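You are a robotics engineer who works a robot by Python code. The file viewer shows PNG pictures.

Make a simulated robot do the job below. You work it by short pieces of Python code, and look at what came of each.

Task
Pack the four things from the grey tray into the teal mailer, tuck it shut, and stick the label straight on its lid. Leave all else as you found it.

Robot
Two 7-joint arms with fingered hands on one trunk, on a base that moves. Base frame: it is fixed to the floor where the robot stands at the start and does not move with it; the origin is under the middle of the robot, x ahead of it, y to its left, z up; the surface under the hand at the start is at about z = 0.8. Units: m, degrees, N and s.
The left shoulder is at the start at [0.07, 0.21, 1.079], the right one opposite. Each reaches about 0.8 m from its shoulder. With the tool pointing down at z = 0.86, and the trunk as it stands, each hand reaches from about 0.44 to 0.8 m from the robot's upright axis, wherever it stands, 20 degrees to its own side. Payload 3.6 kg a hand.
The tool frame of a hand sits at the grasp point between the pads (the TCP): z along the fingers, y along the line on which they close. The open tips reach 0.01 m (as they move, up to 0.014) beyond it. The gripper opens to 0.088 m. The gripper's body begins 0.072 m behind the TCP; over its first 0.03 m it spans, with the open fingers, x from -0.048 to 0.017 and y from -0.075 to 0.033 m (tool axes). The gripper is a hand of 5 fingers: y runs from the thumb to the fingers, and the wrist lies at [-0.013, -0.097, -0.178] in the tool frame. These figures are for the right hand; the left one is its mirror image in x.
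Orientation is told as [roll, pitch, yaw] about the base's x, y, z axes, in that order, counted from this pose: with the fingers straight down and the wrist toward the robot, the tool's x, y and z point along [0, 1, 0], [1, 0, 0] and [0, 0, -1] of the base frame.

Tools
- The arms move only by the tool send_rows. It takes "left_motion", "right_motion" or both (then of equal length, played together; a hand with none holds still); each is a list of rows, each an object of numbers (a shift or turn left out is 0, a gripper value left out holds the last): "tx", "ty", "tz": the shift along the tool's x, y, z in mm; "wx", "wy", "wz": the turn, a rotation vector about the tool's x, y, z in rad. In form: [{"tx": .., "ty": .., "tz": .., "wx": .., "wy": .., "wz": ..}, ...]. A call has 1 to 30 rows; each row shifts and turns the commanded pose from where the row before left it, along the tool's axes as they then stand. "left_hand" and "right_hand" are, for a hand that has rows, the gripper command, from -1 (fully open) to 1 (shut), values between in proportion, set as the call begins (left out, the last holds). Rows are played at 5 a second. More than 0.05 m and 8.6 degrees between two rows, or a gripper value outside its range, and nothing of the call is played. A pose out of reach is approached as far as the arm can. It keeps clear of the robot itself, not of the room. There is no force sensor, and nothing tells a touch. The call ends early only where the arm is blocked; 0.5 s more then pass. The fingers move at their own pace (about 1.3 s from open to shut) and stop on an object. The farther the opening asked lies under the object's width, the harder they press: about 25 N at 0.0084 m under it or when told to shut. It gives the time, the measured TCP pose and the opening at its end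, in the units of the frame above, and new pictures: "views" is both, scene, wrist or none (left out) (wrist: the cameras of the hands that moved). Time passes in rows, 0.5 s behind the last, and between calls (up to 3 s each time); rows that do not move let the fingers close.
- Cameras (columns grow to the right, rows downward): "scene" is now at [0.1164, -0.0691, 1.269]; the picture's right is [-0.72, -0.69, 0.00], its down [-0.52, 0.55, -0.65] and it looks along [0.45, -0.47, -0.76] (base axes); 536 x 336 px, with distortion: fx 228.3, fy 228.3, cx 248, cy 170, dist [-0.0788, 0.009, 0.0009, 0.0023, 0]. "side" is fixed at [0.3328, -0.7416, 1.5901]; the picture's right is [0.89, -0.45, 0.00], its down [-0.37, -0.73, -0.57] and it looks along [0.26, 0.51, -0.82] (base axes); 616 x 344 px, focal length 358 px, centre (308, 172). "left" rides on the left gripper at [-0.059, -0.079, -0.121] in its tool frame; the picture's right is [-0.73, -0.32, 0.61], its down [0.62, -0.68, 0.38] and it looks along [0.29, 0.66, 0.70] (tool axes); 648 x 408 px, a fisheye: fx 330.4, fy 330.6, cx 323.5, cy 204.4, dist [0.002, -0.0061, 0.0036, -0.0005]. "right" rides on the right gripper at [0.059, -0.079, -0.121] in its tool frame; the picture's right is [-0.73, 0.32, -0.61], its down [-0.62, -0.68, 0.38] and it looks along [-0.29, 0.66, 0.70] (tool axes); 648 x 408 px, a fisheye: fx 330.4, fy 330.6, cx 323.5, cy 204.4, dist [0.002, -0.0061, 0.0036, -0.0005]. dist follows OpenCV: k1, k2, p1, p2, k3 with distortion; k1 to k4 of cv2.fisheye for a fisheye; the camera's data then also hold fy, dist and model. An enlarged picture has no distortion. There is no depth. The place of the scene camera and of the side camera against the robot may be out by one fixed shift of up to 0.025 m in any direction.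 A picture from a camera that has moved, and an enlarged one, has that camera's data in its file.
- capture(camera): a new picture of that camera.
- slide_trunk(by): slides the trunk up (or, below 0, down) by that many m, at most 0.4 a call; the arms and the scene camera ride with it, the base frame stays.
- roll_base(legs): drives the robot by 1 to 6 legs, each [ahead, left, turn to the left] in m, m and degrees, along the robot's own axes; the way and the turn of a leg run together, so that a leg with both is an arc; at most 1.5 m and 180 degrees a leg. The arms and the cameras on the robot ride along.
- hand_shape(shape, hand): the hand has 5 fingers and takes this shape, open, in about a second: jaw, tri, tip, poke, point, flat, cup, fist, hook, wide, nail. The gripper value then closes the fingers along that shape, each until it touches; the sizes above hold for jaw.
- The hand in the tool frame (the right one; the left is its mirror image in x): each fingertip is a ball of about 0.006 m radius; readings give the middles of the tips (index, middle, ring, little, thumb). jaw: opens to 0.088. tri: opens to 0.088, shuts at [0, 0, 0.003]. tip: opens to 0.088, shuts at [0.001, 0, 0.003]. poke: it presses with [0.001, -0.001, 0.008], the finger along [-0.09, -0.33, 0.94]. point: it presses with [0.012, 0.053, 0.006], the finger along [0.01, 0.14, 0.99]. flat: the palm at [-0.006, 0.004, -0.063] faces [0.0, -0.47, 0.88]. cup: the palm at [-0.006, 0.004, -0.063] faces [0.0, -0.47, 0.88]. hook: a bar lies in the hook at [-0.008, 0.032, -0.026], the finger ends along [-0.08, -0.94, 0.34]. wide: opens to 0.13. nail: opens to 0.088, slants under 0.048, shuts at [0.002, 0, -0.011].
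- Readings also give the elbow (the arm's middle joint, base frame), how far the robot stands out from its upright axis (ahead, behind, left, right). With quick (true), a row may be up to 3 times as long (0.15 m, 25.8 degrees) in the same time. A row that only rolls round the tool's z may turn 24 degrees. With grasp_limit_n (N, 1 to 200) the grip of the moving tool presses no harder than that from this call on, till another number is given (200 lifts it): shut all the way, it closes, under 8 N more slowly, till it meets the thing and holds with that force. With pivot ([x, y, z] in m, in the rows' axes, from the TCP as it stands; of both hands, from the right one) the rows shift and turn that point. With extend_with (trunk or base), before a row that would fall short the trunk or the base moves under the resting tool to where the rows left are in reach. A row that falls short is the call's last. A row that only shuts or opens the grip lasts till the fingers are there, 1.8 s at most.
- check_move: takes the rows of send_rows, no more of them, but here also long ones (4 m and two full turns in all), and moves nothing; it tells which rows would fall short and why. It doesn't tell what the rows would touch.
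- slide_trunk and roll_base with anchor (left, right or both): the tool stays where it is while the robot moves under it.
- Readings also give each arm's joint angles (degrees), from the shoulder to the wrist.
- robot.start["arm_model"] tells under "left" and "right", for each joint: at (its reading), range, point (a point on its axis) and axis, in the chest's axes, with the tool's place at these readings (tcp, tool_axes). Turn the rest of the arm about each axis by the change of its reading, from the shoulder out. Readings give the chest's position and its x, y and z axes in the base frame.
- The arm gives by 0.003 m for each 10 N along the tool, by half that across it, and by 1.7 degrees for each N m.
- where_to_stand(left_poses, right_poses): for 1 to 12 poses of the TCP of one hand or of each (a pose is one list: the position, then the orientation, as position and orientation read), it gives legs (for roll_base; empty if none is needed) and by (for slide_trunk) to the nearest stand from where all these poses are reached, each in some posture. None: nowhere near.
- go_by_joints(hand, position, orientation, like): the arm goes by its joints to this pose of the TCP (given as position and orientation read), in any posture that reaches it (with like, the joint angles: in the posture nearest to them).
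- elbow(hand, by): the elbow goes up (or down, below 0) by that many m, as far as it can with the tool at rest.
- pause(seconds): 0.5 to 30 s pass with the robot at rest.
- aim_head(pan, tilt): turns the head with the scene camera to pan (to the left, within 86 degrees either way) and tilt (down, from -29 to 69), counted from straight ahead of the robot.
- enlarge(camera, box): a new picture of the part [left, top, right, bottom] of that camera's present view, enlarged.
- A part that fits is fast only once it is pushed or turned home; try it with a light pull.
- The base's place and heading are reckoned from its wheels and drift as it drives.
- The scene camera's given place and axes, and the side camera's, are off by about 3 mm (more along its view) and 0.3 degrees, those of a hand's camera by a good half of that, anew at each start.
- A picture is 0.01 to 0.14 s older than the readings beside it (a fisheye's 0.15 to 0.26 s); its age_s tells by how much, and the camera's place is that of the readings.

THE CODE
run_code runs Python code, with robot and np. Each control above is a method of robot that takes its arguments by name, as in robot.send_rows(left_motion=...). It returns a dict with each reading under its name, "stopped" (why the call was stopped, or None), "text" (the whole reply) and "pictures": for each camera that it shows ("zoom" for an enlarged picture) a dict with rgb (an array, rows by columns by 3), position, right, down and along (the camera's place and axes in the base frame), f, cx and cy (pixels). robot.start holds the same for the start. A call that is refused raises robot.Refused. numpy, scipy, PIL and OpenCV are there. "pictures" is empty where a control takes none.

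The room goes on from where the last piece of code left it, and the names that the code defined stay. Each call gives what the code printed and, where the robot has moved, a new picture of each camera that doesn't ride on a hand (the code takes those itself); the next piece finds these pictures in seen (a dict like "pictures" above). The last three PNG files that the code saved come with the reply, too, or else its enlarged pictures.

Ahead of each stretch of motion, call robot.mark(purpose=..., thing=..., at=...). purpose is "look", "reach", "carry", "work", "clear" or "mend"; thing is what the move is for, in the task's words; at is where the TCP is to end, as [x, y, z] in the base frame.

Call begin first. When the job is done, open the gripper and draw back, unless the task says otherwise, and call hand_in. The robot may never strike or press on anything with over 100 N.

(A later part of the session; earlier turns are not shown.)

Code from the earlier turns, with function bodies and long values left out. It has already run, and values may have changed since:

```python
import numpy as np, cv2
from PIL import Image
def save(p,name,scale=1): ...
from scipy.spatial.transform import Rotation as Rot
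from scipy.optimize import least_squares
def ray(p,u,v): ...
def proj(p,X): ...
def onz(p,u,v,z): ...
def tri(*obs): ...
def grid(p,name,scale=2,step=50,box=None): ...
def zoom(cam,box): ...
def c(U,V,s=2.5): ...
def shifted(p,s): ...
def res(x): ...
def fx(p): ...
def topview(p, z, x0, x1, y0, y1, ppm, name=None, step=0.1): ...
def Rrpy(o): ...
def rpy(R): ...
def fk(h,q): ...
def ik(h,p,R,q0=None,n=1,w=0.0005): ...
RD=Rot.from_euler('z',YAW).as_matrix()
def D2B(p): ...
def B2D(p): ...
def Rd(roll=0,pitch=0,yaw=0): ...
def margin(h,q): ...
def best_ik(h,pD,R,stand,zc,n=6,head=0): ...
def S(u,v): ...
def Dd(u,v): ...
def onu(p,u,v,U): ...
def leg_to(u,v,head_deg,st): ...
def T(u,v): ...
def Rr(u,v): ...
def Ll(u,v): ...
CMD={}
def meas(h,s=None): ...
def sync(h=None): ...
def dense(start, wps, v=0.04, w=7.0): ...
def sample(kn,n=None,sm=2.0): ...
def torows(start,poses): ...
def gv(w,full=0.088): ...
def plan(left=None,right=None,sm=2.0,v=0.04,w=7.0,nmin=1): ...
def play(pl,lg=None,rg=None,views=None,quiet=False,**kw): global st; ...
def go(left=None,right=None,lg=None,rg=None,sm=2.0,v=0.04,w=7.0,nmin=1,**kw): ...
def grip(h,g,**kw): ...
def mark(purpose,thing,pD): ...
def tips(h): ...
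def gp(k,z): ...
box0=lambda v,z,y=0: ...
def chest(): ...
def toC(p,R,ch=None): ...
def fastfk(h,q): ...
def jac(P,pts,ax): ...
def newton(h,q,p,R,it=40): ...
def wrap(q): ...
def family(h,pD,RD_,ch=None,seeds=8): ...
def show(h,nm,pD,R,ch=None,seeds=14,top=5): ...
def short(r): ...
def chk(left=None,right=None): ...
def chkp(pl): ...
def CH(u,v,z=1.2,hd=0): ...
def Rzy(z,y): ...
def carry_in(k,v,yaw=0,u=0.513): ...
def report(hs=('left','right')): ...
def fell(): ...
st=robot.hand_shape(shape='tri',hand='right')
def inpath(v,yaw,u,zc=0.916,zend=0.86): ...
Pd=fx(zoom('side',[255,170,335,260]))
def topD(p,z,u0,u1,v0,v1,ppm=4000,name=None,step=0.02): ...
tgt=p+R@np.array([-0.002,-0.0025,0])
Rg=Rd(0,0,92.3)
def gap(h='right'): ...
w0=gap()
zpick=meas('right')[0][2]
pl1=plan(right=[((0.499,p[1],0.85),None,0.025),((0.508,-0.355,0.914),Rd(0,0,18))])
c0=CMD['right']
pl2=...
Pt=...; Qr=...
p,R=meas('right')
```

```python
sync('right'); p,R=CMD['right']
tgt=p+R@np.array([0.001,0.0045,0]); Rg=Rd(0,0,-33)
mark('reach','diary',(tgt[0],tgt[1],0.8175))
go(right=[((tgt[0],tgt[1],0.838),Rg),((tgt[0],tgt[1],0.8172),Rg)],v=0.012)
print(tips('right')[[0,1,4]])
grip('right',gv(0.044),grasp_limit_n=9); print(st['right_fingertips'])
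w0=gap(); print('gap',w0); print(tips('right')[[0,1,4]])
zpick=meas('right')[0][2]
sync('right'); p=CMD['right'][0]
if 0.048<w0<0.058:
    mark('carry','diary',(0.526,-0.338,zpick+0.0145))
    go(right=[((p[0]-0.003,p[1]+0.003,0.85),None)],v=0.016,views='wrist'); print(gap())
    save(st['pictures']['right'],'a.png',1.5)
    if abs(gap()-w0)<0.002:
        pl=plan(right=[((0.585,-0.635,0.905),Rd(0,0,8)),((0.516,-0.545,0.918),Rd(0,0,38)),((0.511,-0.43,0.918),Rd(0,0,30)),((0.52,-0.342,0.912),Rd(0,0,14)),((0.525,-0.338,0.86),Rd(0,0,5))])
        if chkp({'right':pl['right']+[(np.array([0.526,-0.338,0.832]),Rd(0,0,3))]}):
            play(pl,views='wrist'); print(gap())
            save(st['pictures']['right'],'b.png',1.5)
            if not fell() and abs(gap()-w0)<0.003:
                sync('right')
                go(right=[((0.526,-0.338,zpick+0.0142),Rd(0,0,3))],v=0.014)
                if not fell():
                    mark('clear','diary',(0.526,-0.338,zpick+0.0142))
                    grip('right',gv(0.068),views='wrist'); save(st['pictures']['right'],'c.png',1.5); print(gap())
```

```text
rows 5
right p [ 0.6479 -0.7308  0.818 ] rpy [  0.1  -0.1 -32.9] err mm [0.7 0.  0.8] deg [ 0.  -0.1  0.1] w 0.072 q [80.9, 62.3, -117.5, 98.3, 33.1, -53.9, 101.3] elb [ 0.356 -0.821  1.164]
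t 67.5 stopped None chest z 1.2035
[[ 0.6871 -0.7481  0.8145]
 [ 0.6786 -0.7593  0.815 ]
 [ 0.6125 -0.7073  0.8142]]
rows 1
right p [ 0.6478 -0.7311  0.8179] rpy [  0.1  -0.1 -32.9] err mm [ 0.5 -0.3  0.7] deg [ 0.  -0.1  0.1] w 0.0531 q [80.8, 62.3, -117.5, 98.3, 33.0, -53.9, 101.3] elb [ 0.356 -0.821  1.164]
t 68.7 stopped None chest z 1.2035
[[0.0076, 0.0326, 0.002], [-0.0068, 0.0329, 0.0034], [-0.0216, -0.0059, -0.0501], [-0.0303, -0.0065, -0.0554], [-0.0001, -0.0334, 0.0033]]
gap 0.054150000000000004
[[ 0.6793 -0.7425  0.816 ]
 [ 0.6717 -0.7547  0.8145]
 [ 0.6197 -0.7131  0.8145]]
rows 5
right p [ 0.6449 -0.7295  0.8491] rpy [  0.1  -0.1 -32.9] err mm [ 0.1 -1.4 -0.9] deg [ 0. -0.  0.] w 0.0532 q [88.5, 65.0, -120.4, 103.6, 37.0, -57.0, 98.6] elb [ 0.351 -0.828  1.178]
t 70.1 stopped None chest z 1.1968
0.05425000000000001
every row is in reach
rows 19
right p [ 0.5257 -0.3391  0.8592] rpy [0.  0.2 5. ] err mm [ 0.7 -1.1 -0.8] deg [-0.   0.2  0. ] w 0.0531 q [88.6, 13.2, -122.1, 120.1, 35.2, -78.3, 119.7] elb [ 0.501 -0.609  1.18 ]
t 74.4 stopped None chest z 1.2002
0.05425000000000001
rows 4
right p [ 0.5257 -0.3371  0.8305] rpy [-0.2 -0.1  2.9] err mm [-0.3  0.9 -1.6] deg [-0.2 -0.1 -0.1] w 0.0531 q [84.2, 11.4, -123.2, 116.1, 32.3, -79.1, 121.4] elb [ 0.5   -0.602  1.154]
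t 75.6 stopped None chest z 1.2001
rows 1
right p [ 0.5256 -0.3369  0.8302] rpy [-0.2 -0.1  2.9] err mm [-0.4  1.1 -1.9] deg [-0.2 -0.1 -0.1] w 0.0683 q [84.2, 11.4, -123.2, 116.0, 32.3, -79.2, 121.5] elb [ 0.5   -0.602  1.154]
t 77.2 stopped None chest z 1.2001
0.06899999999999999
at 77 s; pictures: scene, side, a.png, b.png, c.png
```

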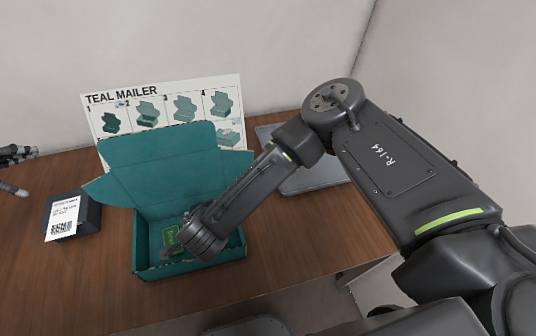

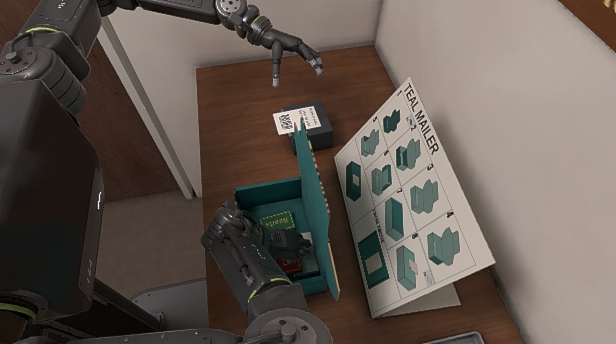

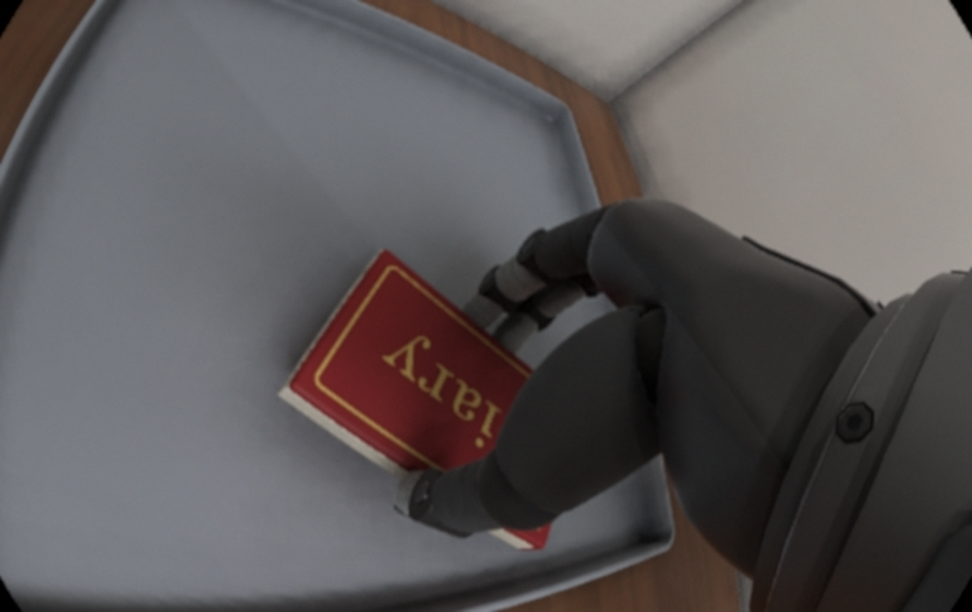

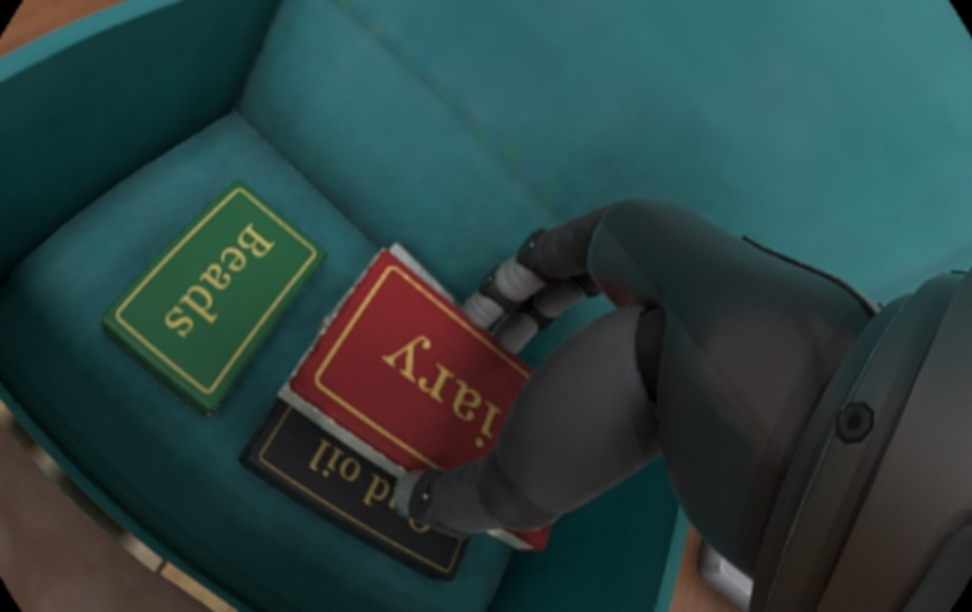

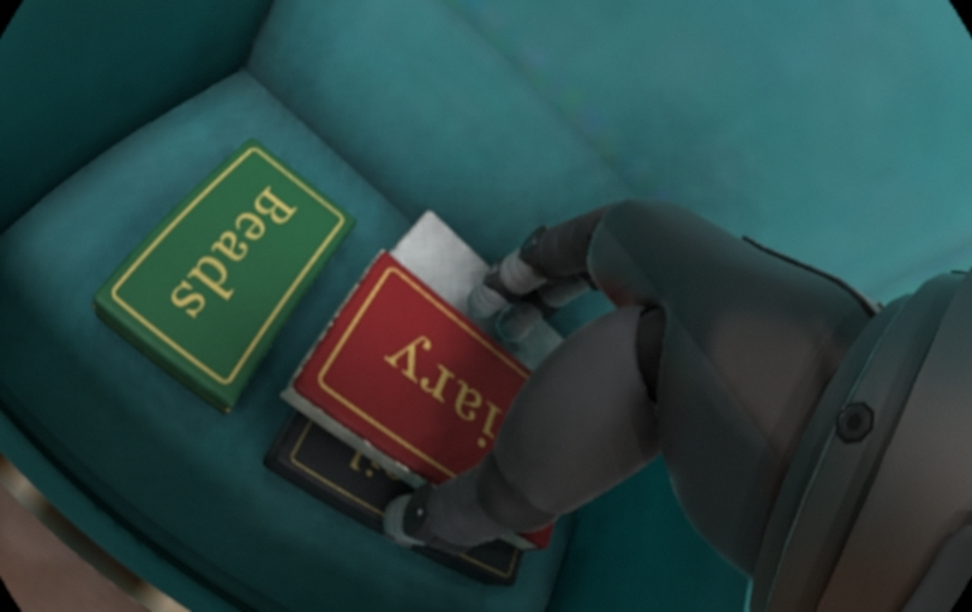

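```python
sync(); p=CMD['right'][0]
mark('clear','diary',(0.505,-0.35,0.925))
go(right=[((0.523,p[1],0.86),None,0.025),((0.505,-0.35,0.925),Rd(10,0,14))])
leg=leg_to(-0.03,-0.305,-15,st); print(leg)
mark('reach','teal mailer',CMD['right'][0])
st=robot.roll_base(legs=[leg],anchor='both'); report(); print(st['text'].split('\n')[-8:])
print(B2D(list(st['robot x, y, heading'][:2])+[0]))
mark('look','teal mailer',CMD['right'][0])
st=robot.aim_head(pan=3,tilt=43)
sync()
```

```text
rows 6
right p [ 0.5055 -0.3524  0.9251] rpy [ 9.8  0.  14.3] err mm [ 0.5 -2.4  0.1] deg [-0.2 -0.   0.3] w 0.0683 q [99.7, 25.3, -121.4, 134.4, 34.5, -66.2, 117.5] elb [ 0.482 -0.672  1.226]
t 78.9 stopped None chest z 1.1959
[-0.15461867081314698, 0.054843773414305824, -0.1999999999999993]
left p [ 0.6178 -0.0413  1.056 ] rpy [-50.1  -9.9  -0.1] err mm [-1.4 -3.8 -0.4] deg [ 0.  -0.1 -0.4] w 0.0875 q [89.4, 59.3, -99.4, 76.2, 149.1, -27.9, -8.9] elb [0.216 0.157 1.191]
right p [ 0.5031 -0.3531  0.9243] rpy [10.  -0.1 13.8] err mm [-1.9 -3.1 -0.7] deg [ 0.  -0.1 -0.2] w 0.0683 q [104.2, 30.3, -126.9, 106.9, 49.4, -38.3, 92.0] elb [ 0.311 -0.645  1.25 ]
t 83.2 stopped None chest z 1.198
['right_joint angles: [104.2, 30.3, -126.9, 106.9, 49.4, -38.3, 92.0]', 'right_elbow: [0.1337, -0.7038, 1.2496]', 'trunk travel left (down, up): [-0.733, 0.207]', 'robot x, y, heading: [-0.1083, -0.2824, -15.1]', 'stands out: [0.712, 0.267, 0.525, 0.418]', 'chest position: [-0.107, -0.2817, 1.198]', 'chest axes: [[0.9659, -0.2589, -0.0014], [0.2589, 0.9659, -0.0003], [0.0015, -0.0001, 1.0]]', 'head pan, tilt: [-15.1, 52.0]']
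[-0.0315 -0.3008  0.    ]
at 84 s; pictures: scene, side
```

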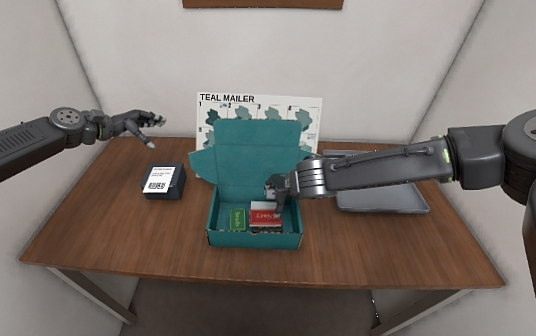

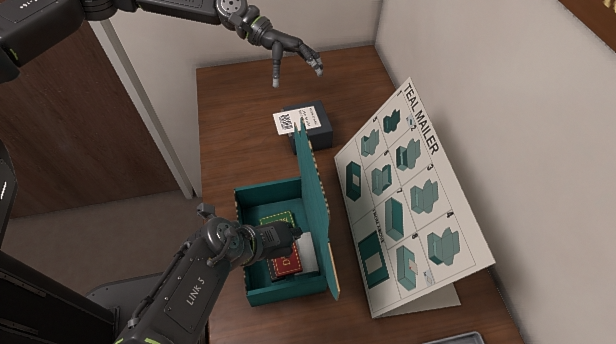

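```python
# box frame: origin at middle of lid hinge; axes as desk frame
BX=dict(u=0.592,v=-0.304,z=0.889,yaw=0.0,th=90.0,ph=0.0,aL=0.0,aR=0.0)
LL,TT,HW=0.153,0.077,0.112
def b2d(P,B=None):
    B=B or BX; return np.array(P,float)@Rot.from_euler('z',B['yaw'],degrees=True).as_matrix().T+np.array([B['u'],B['v'],B['z']])
def lidax(th):
    t=np.radians(th); return np.array([-np.cos(t),0,np.sin(t)]),np.array([-np.sin(t),0,-np.cos(t)])  # along lid, inner normal
def lidpt(s,y,n=0,B=None):
    B=B or BX; a,m=lidax(B['th']); return b2d(a*s+m*n+np.array([0,y,0]),B)
def flappt(t,y,n=0,B=None):
    B=B or BX; a,m=lidax(B['th']); a2,m2=lidax(B['th']-B['ph']); return b2d(a*LL+a2*t+m2*n+np.array([0,y,0]),B)
def wingpt(sg,r,s,n=0,B=None):
    B=B or BX; a,m=lidax(B['th']); al=np.radians(B['aL'] if sg>0 else B['aR']); e=np.array([0,sg,0.])
    d=e*np.cos(al)+m*np.sin(al); ni=-e*np.sin(al)+m*np.cos(al)
    return b2d(a*s+e*HW+d*r+ni*n,B)
WING=[(0,0.002),(0.012,0.003),(0.028,0.011),(0.054,0.035),(0.073,0.065),(0.073,0.120),(0,0.145)]
def edges(B=None):
    B=B or BX; E=[]
    top=[(0.001,0.1235,0),(-0.158,0.1235,0),(-0.158,-0.1235,0),(0.001,-0.1235,0)]
    E.append([b2d(p,B) for p in top]); E.append([b2d(np.array(p)+[0,0,-0.082],B) for p in top])
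    for p in top: E.append([b2d(p,B),b2d(np.array(p)+[0,0,-0.082],B)])
    E.append([lidpt(0,HW,0,B),lidpt(LL,HW,0,B),lidpt(LL,-HW,0,B),lidpt(0,-HW,0,B),lidpt(0,HW,0,B)])
    E.append([flappt(t,y,0,B) for t,y in ((0,.108),(.06,.105),(.072,.099),(.077,.087),(.077,-.087),(.072,-.099),(.06,-.105),(0,-.108))])
    for sg in (1,-1): E.append([wingpt(sg,r,s,0,B) for r,s in WING])
    return E
def overlay(p,name,scale=2,B=None,pts=()):
    im=np.ascontiguousarray(cv2.resize(p['rgb'],None,fx=scale,fy=scale,interpolation=cv2.INTER_CUBIC))
    for e in edges(B):
        e=np.array(e); d=np.concatenate([np.linspace(e[i],e[i+1],12) for i in range(len(e)-1)])
        uv=(proj(p,d@RD.T)+.5)*scale-.5
        if np.abs(uv).max()<2e4: cv2.polylines(im,[np.round(uv*16).astype(np.int32)],False,(255,60,60),1,cv2.LINE_AA,4)
    for q in pts:
        uv=(proj(p,D2B(q))[0]+.5)*scale-.5; cv2.drawMarker(im,tuple(int(round(a)) for a in uv),(255,255,0),cv2.MARKER_CROSS,9)
    if name: Image.fromarray(im).save(name)
    return im
Ps=fx(zoom('scene',[170,110,340,260])); overlay(Ps,'a.png',3,pts=list(tips('right')[[0,1,4]]))
Zl=robot.capture(camera='left')['pictures']['left']; Zr=robot.capture(camera='right')['pictures']['right']
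overlay(Zl,'b.png',2.5); overlay(Zr,'c.png',2.5);
```

```text
at 84 s; pictures: a.png, b.png, c.png
```

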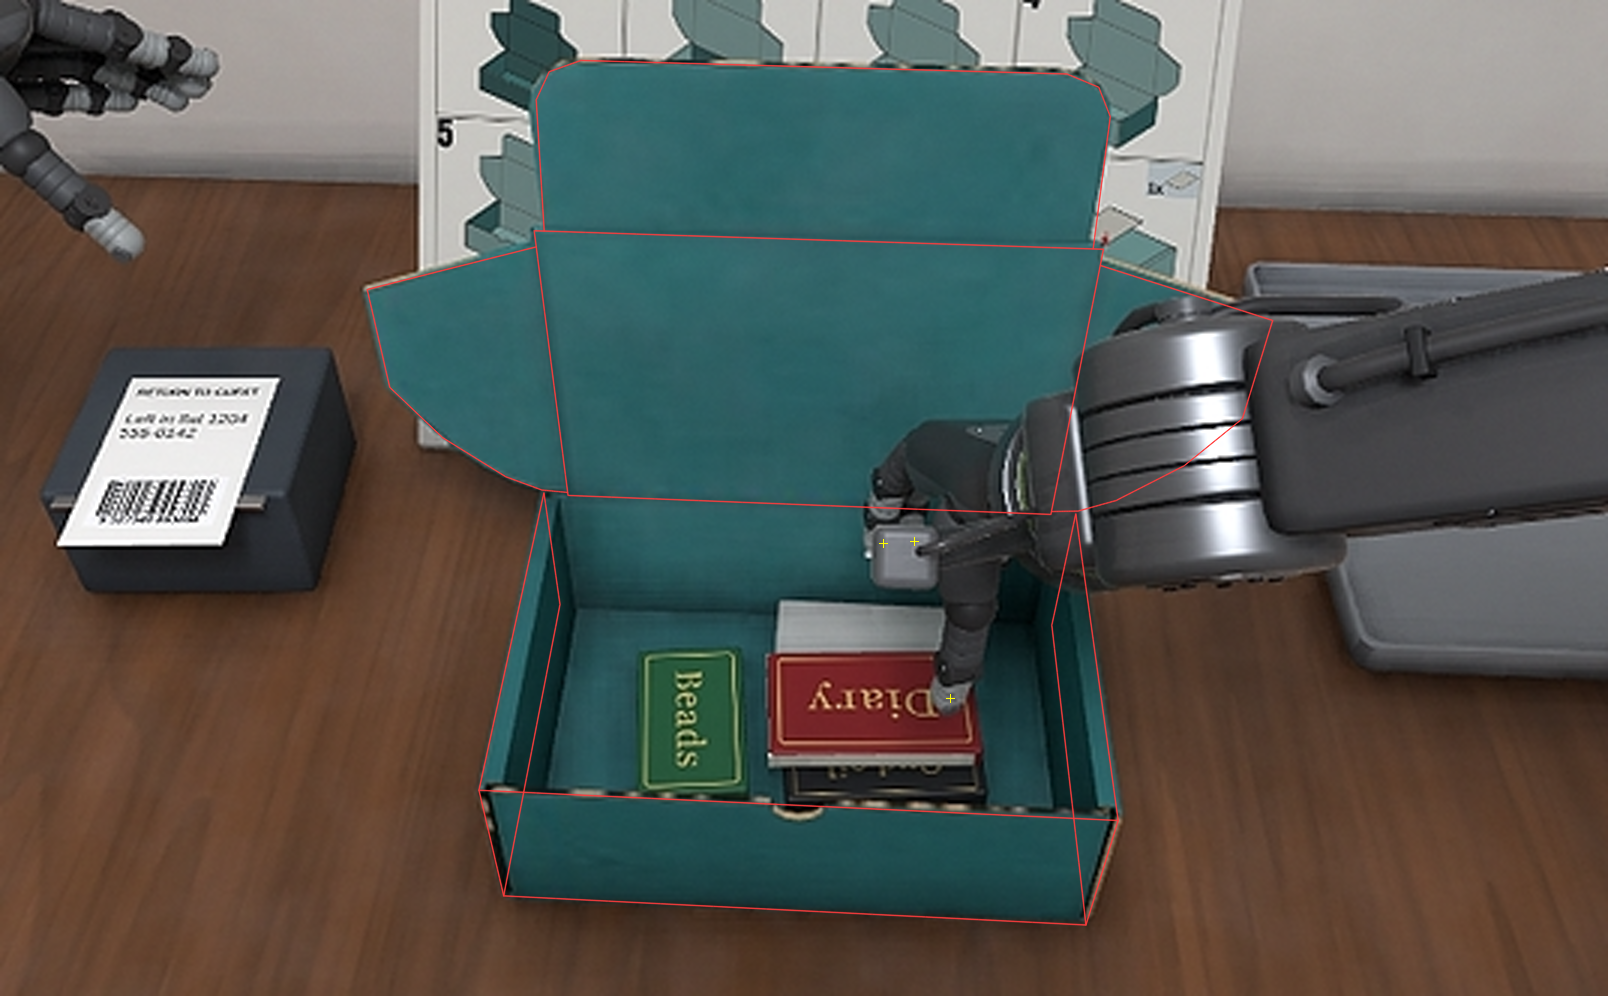

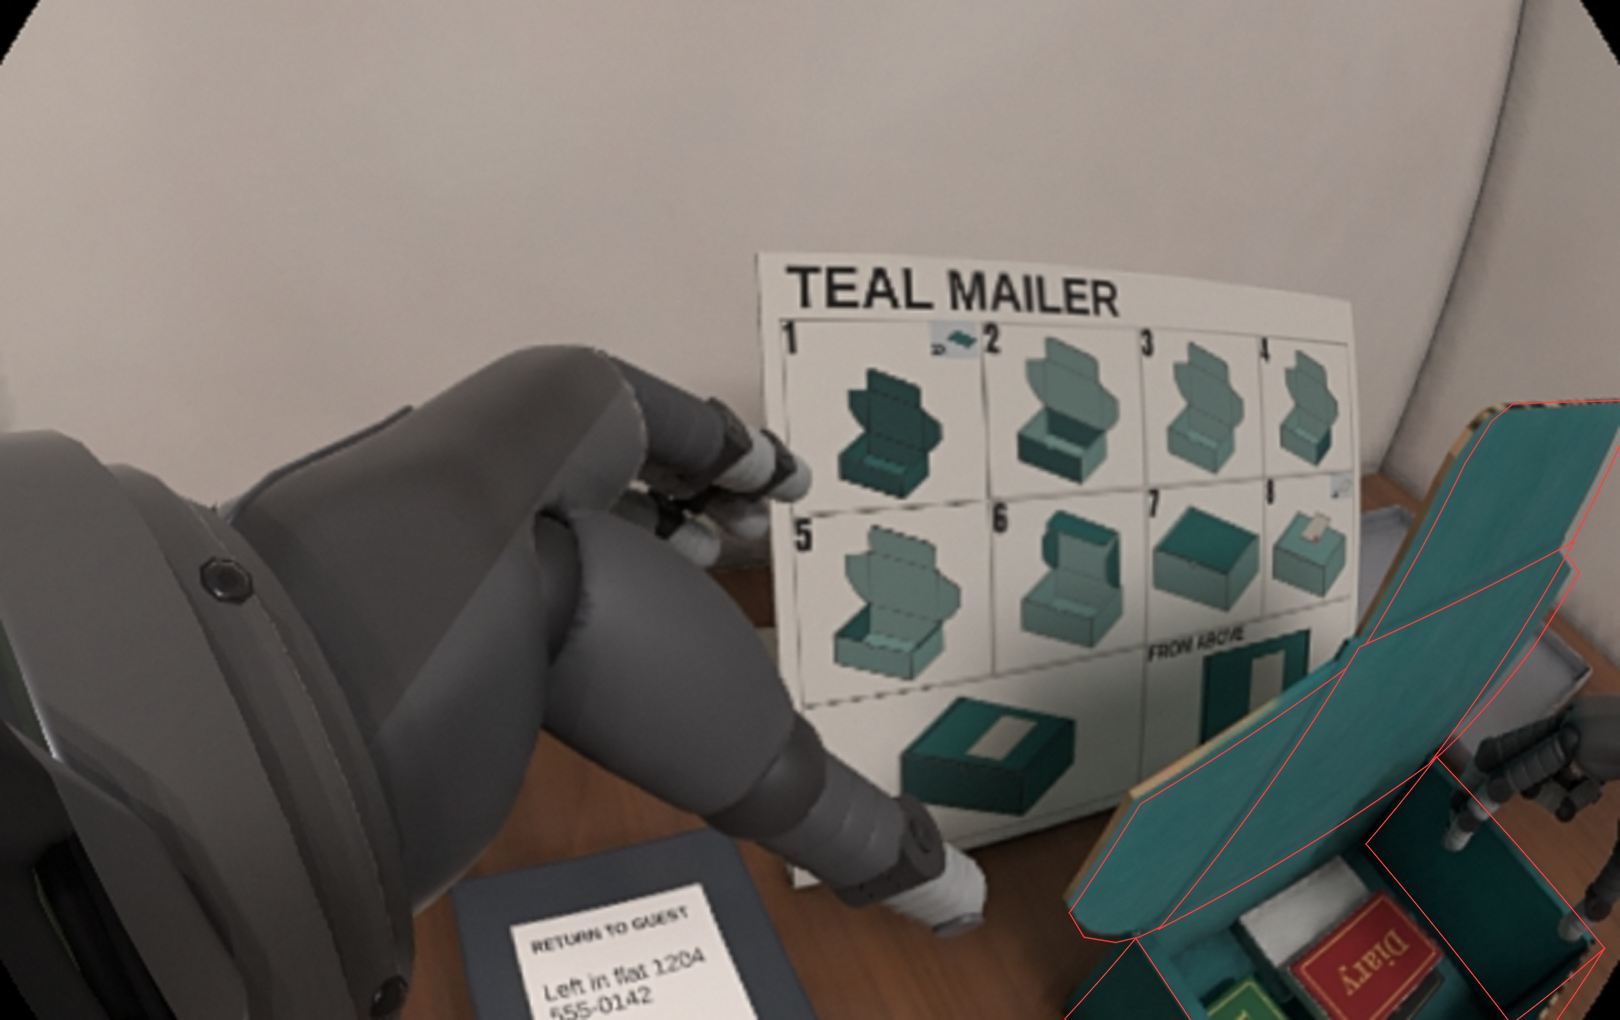

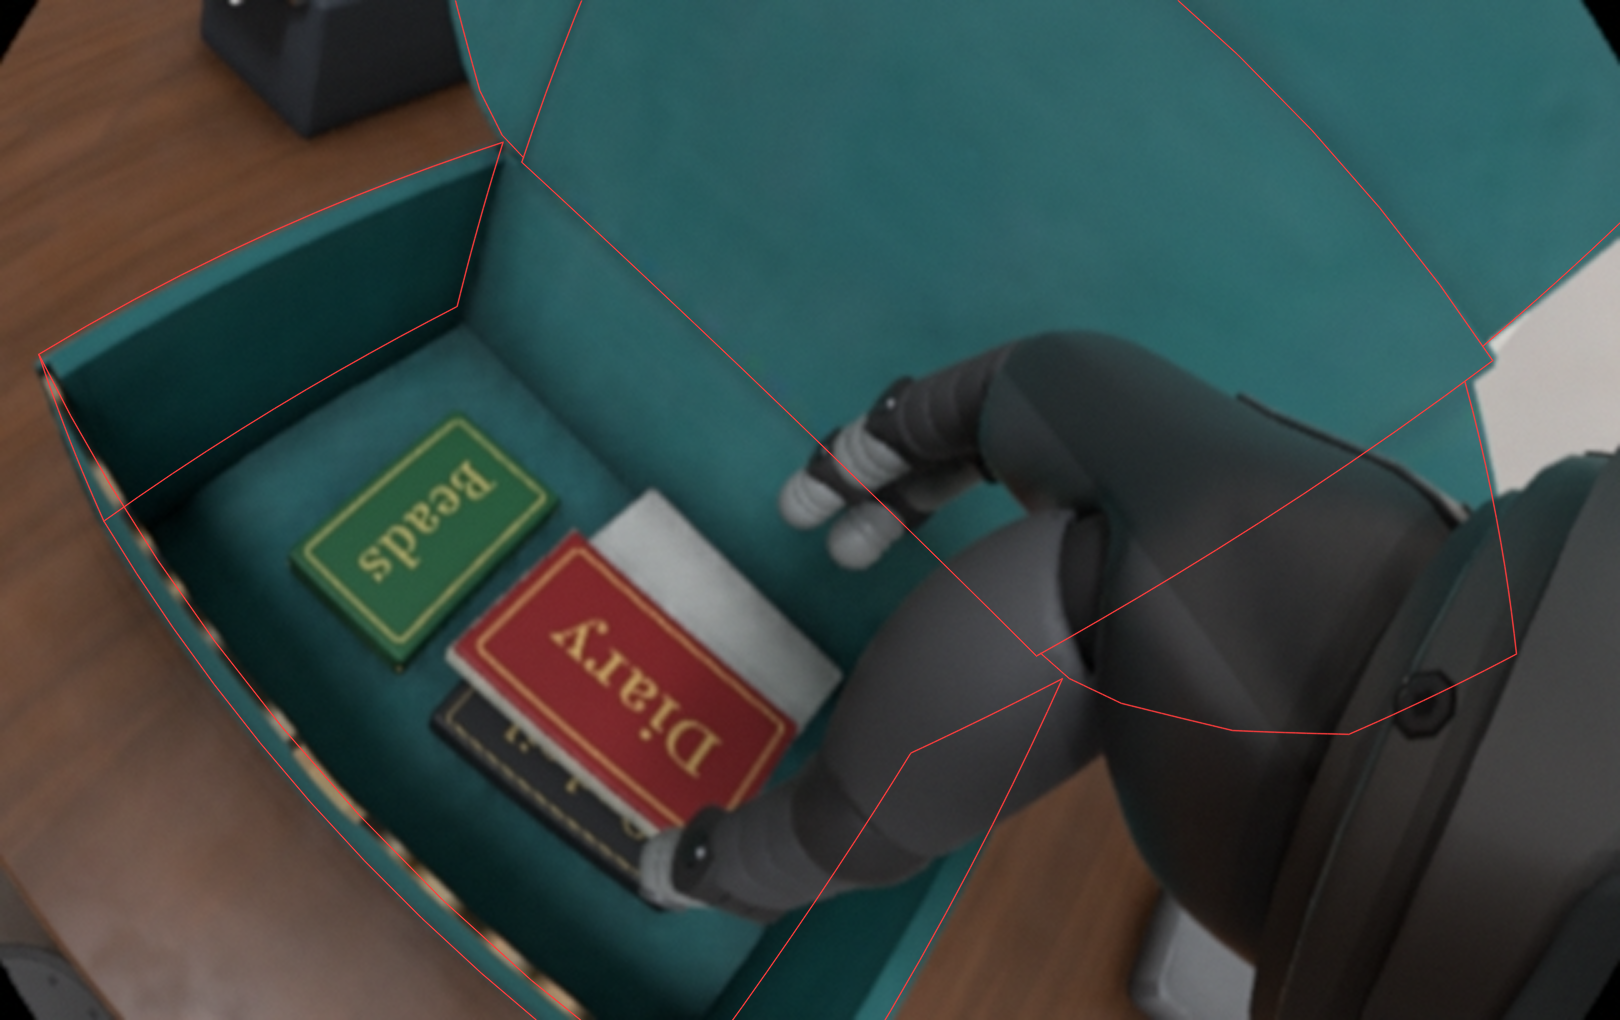

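```python
BX['u']=0.5935
def at(pt,R,off): return (np.array(pt,float)-R@np.array(off),R)
offL=np.array([0.002,0.050,0.0027]); offR=np.array([0.0,0.041,0.0033])
RL=Rd(-85,0,0); RP=Rd(72,0,-30)
def wingpose(sg,al,r=0.056,s=0.095,n=-0.0075,R=None,off=None):
    B=dict(BX); B['aL' if sg>0 else 'aR']=al
    return at(wingpt(sg,r,s,n,B),R if R is not None else RL,off if off is not None else offL)
Lw=[at((0.625,-0.09,0.992),Rd(-80,0,0),offL),(*at((0.615,-0.134,0.984),RL,offL),0.025)]
Rw=[((0.512,-0.36,0.975),Rd(45,0,-10)),(*at((0.578,-0.345,0.985),RP,offR),0.025)]
pl=plan(left=Lw,right=Rw)
c0=dict(CMD); CMD['left']=pl['left'][-1]; CMD['right']=pl['right'][-1]
pl2=plan(left=[wingpose(1,a) for a in range(0,136,10)],v=0.012,sm=1.5)
CMD.update(c0)
chkp({'left':pl['left']+pl2['left'],'right':pl['right']+[pl['right'][-1]]*len(pl2['left'])})
```

```text
every row is in reach
at 84 s; pictures: scene, side
```

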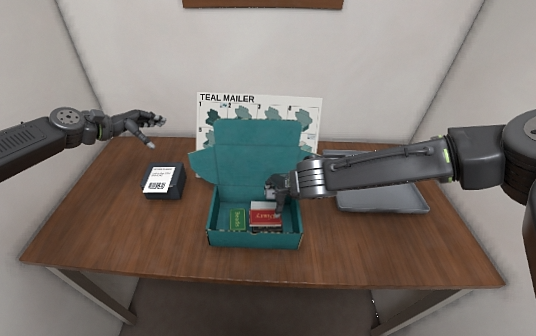

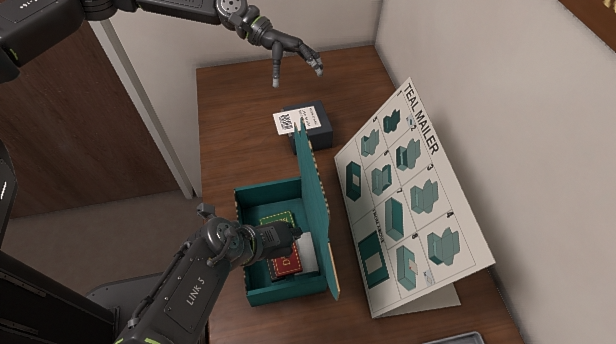

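```python
def look(n1='a.png',n2='b.png',box=[170,110,340,260],sbox=[215,100,365,320]):
    global Ps,Pd
    Ps=fx(zoom('scene',box)); overlay(Ps,n1,2.5)
    Pd=fx(zoom('side',sbox)); overlay(Pd,n2,2.2)
mark('reach','left wing of the mailer',Lw[-1][0])
play(pl)
if not fell():
    sync()
    mark('work','left wing of the mailer',wingpose(1,50)[0])
    go(left=[wingpose(1,a) for a in range(0,51,10)],v=0.012,sm=1.5)
    BX['aL']=50; look()
    Zr=robot.capture(camera='right')['pictures']['right']; overlay(Zr,'c.png',2);
```

```text
rows 13
left p [ 0.566 -0.132  0.989] rpy [-84.8   0.    0.1] err mm [ 1.  -0.5  2.8] deg [0.2 0.  0.1] w 0.0875 q [36.9, 47.8, -45.0, 80.3, 147.8, -32.7, -5.7] elb [0.189 0.125 1.033]
right p [ 0.5399 -0.3265  0.9868] rpy [ 71.9   0.2 -29.8] err mm [-1.   0.7  0.8] deg [0.  0.2 0.2] w 0.0683 q [52.1, 41.0, -76.5, 112.7, -11.8, -48.2, 156.8] elb [ 0.241 -0.692  1.048]
t 87.4 stopped None chest z 1.1979
rows 7
left p [ 0.503  -0.1453  0.9835] rpy [-85.2   0.   -0.3] err mm [-2.4  2.5 -2.7] deg [-0.2  0.  -0.3] w 0.0875 q [22.3, 52.3, -36.1, 96.5, 143.0, -26.4, -2.8] elb [0.138 0.142 1.022]
t 89.3 stopped None chest z 1.1976
at 89 s; pictures: scene, side, a.png, b.png, c.png
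```

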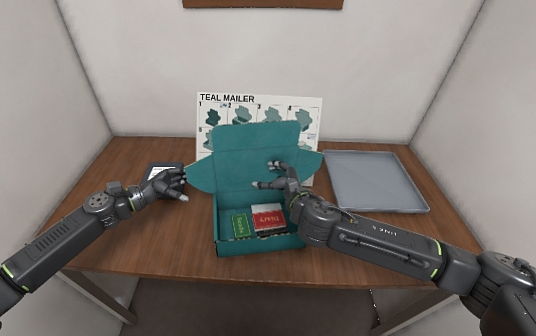

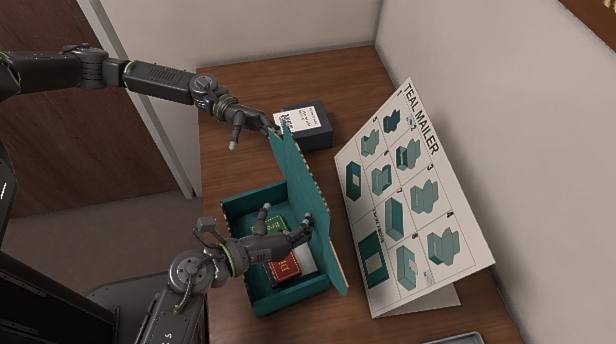

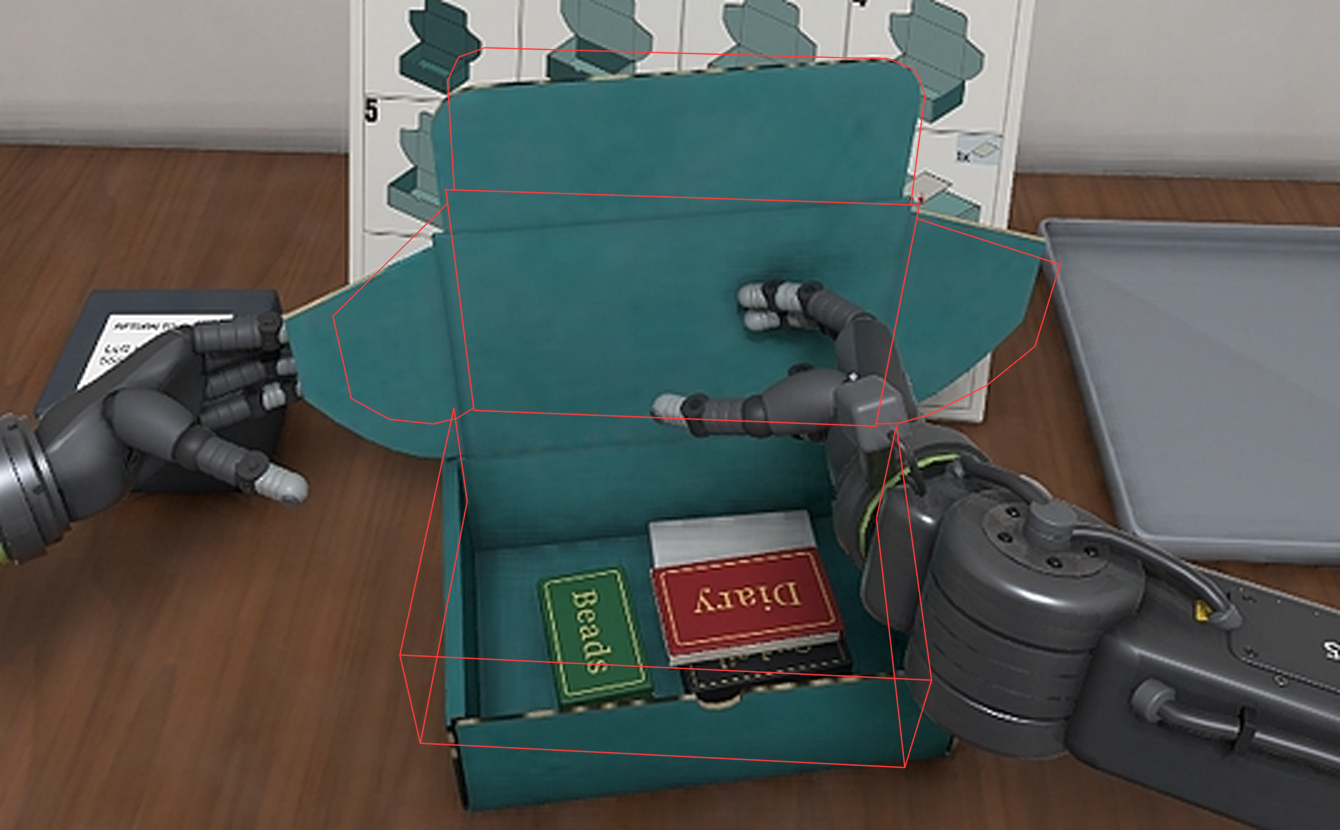

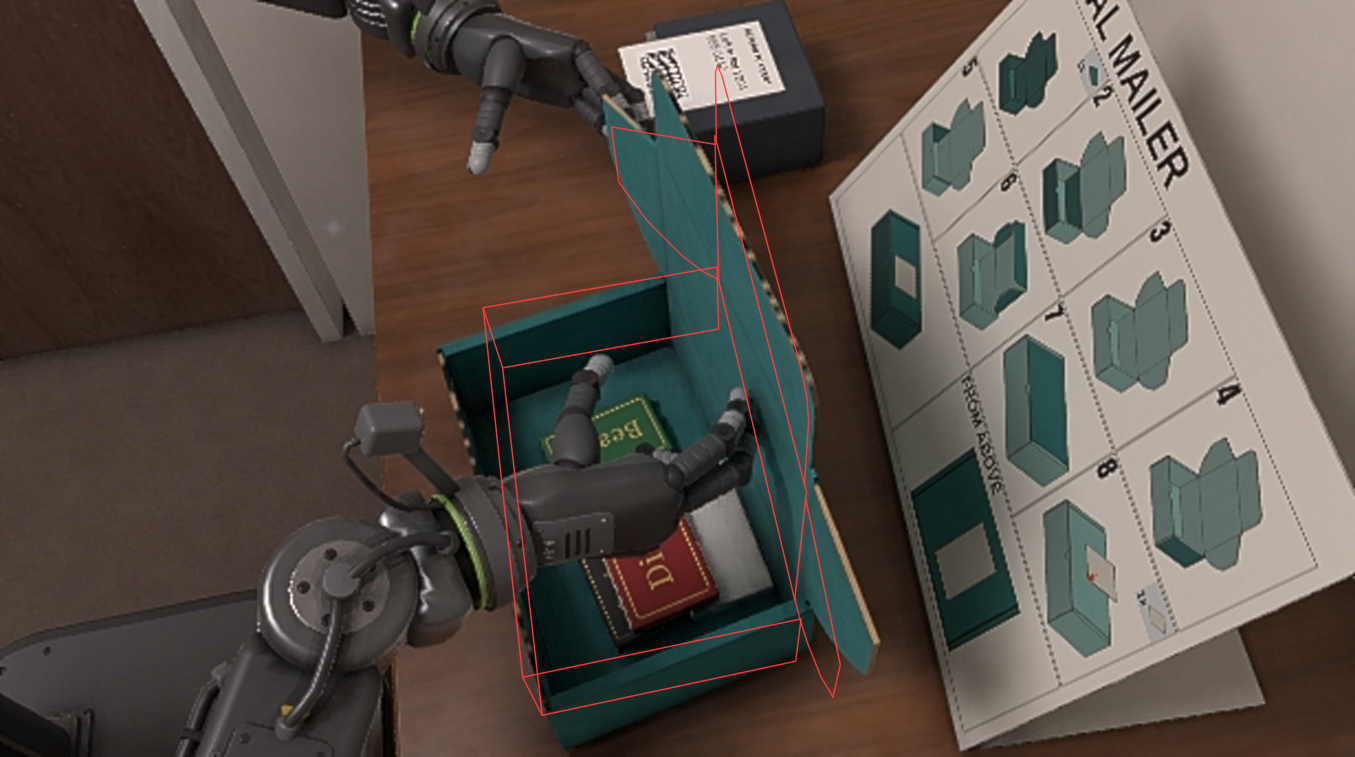

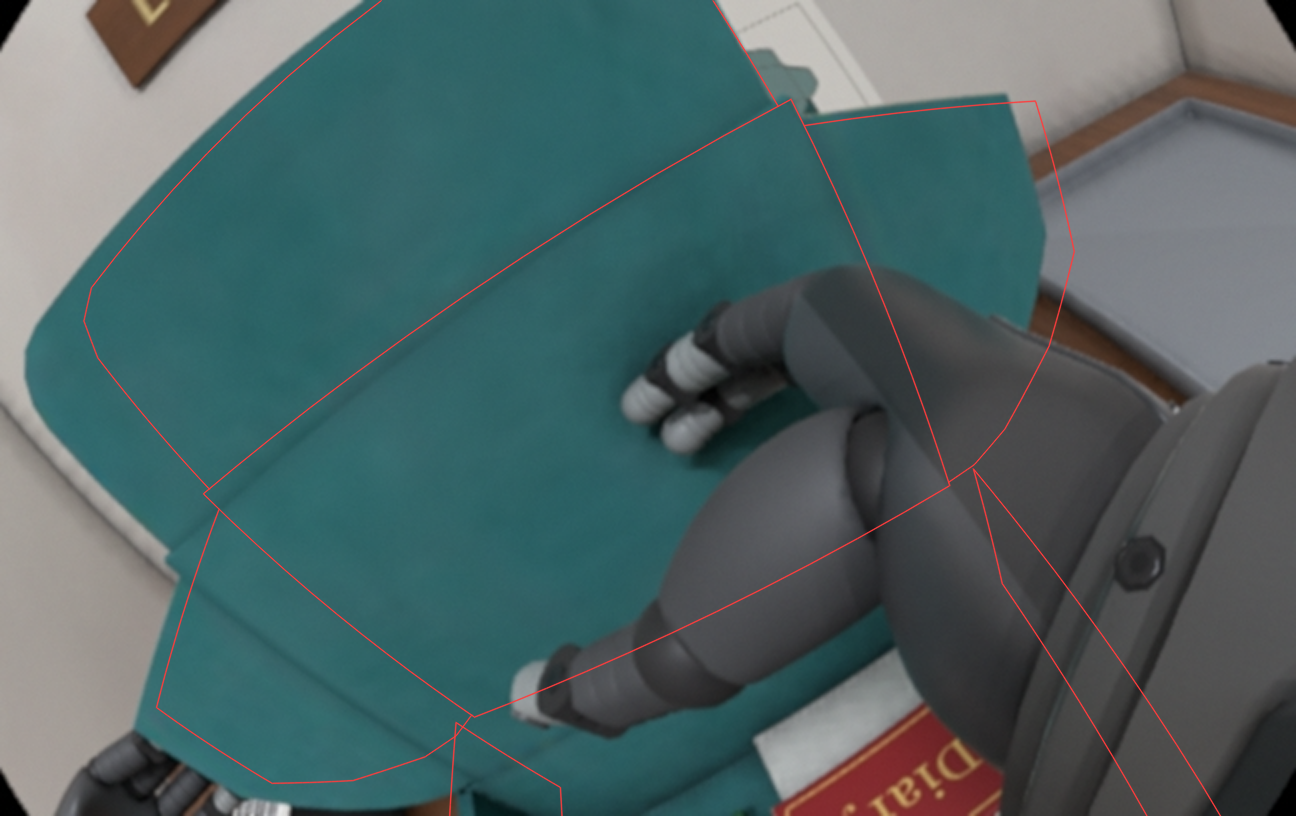

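```python
FEAT={
'FLt':lambda B:b2d((-0.158,0.1235,0),B),'FRt':lambda B:b2d((-0.158,-0.1235,0),B),
'FLb':lambda B:b2d((-0.158,0.1235,-0.082),B),'FRb':lambda B:b2d((-0.158,-0.1235,-0.082),B),
'BLt':lambda B:b2d((0.001,0.1235,0),B),'BRt':lambda B:b2d((0.001,-0.1235,0),B),'BRb':lambda B:b2d((0.001,-0.1235,-0.082),B),'BLb':lambda B:b2d((0.001,0.1235,-0.082),B),
'notch':lambda B:b2d((-0.157,0,-0.009),B),
'lidL':lambda B:lidpt(LL,HW,0,B),'lidR':lambda B:lidpt(LL,-HW,0,B),
'wLt':lambda B:wingpt(1,.073,.120,0,B),'wLm':lambda B:wingpt(1,.073,.065,0,B),
'wRt':lambda B:wingpt(-1,.073,.120,0,B),'wRm':lambda B:wingpt(-1,.073,.065,0,B),
'fL':lambda B:flappt(.072,.099,0,B),'fR':lambda B:flappt(.072,-.099,0,B)}
def fit(obs,free,apply=True):
    def mk(x):
        B=dict(BX); B.update({k:x[i] for i,k in enumerate(free)}); return B
    def f(x):
        B=mk(x); out=[]
        for p,sc,d in obs:
            for k,uv in d.items():
                o,dd=ray(p,*c(*uv,sc)); X=D2B(FEAT[k](B))-o; out+=list(X-dd*(X@dd))
        return np.array(out)*1000
    s=least_squares(f,[BX[k] for k in free],x_scale=[0.01 if k in 'uvz' else 3 for k in free],loss='soft_l1',f_scale=2)
    B=mk(s.x); names=[k for p,sc,d in obs for k in d]
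    print({k:round(float(v),4) for k,v in B.items()}); print(dict(zip(names,np.linalg.norm(s.fun.reshape(-1,3),axis=1).round(1).tolist())))
    if apply: BX.update(B)
BX['aL']=5
fit([(Ps,2.5,{'FLt':(446,722),'FLb':(464,811),'BLt':(443,458),'notch':(718,706),'lidL':(434,236),'lidR':(915,200),'wLt':(286,317),'wRt':(1042,242)}),
     (Pd,2.2,{'FLt':(437,350),'FRb':(568,748),'BLt':(665,277),'wLt':(605,96),'wRt':(878,642),'wRm':(869,673),'lidR':(814,472)}),
     (Zr,2,{'lidL':(166,558),'lidR':(788,98),'wRt':(1007,95),'wRm':(1046,236),'wLt':(134,730)})],['u','v','yaw','th','aL','aR'])
overlay(Ps,'a.png',2.5,pts=list(tips('left'))+list(tips('right')[[0,1,4]])); overlay(Pd,'b.png',2.2)
print(tips('left'),tips('right'))
```

```text
{'u': 0.5791, 'v': -0.3025, 'z': 0.889, 'yaw': 10.0069, 'th': 89.6409, 'ph': 0.0, 'aL': 8.3901, 'aR': -0.4601}
{'FLt': 1.7, 'FLb': 1.3, 'BLt': 0.9, 'notch': 2.2, 'lidL': 1.1, 'lidR': 3.5, 'wLt': 2.7, 'wRt': 5.0, 'FRb': 4.2, 'wRm': 4.7}
[[ 0.5524 -0.1481  0.9883]
 [ 0.5533 -0.1479  0.9744]
 [ 0.5534 -0.1433  0.9607]
 [ 0.5502 -0.1267  0.9485]
 [ 0.4532 -0.1463  0.9832]] [[ 0.5767 -0.3414  0.9921]
 [ 0.5755 -0.3459  0.9785]
 [ 0.5094 -0.3667  0.9803]
 [ 0.5046 -0.3731  0.9749]
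 [ 0.5062 -0.3034  0.9864]]
at 89 s; pictures: a.png, b.png
```

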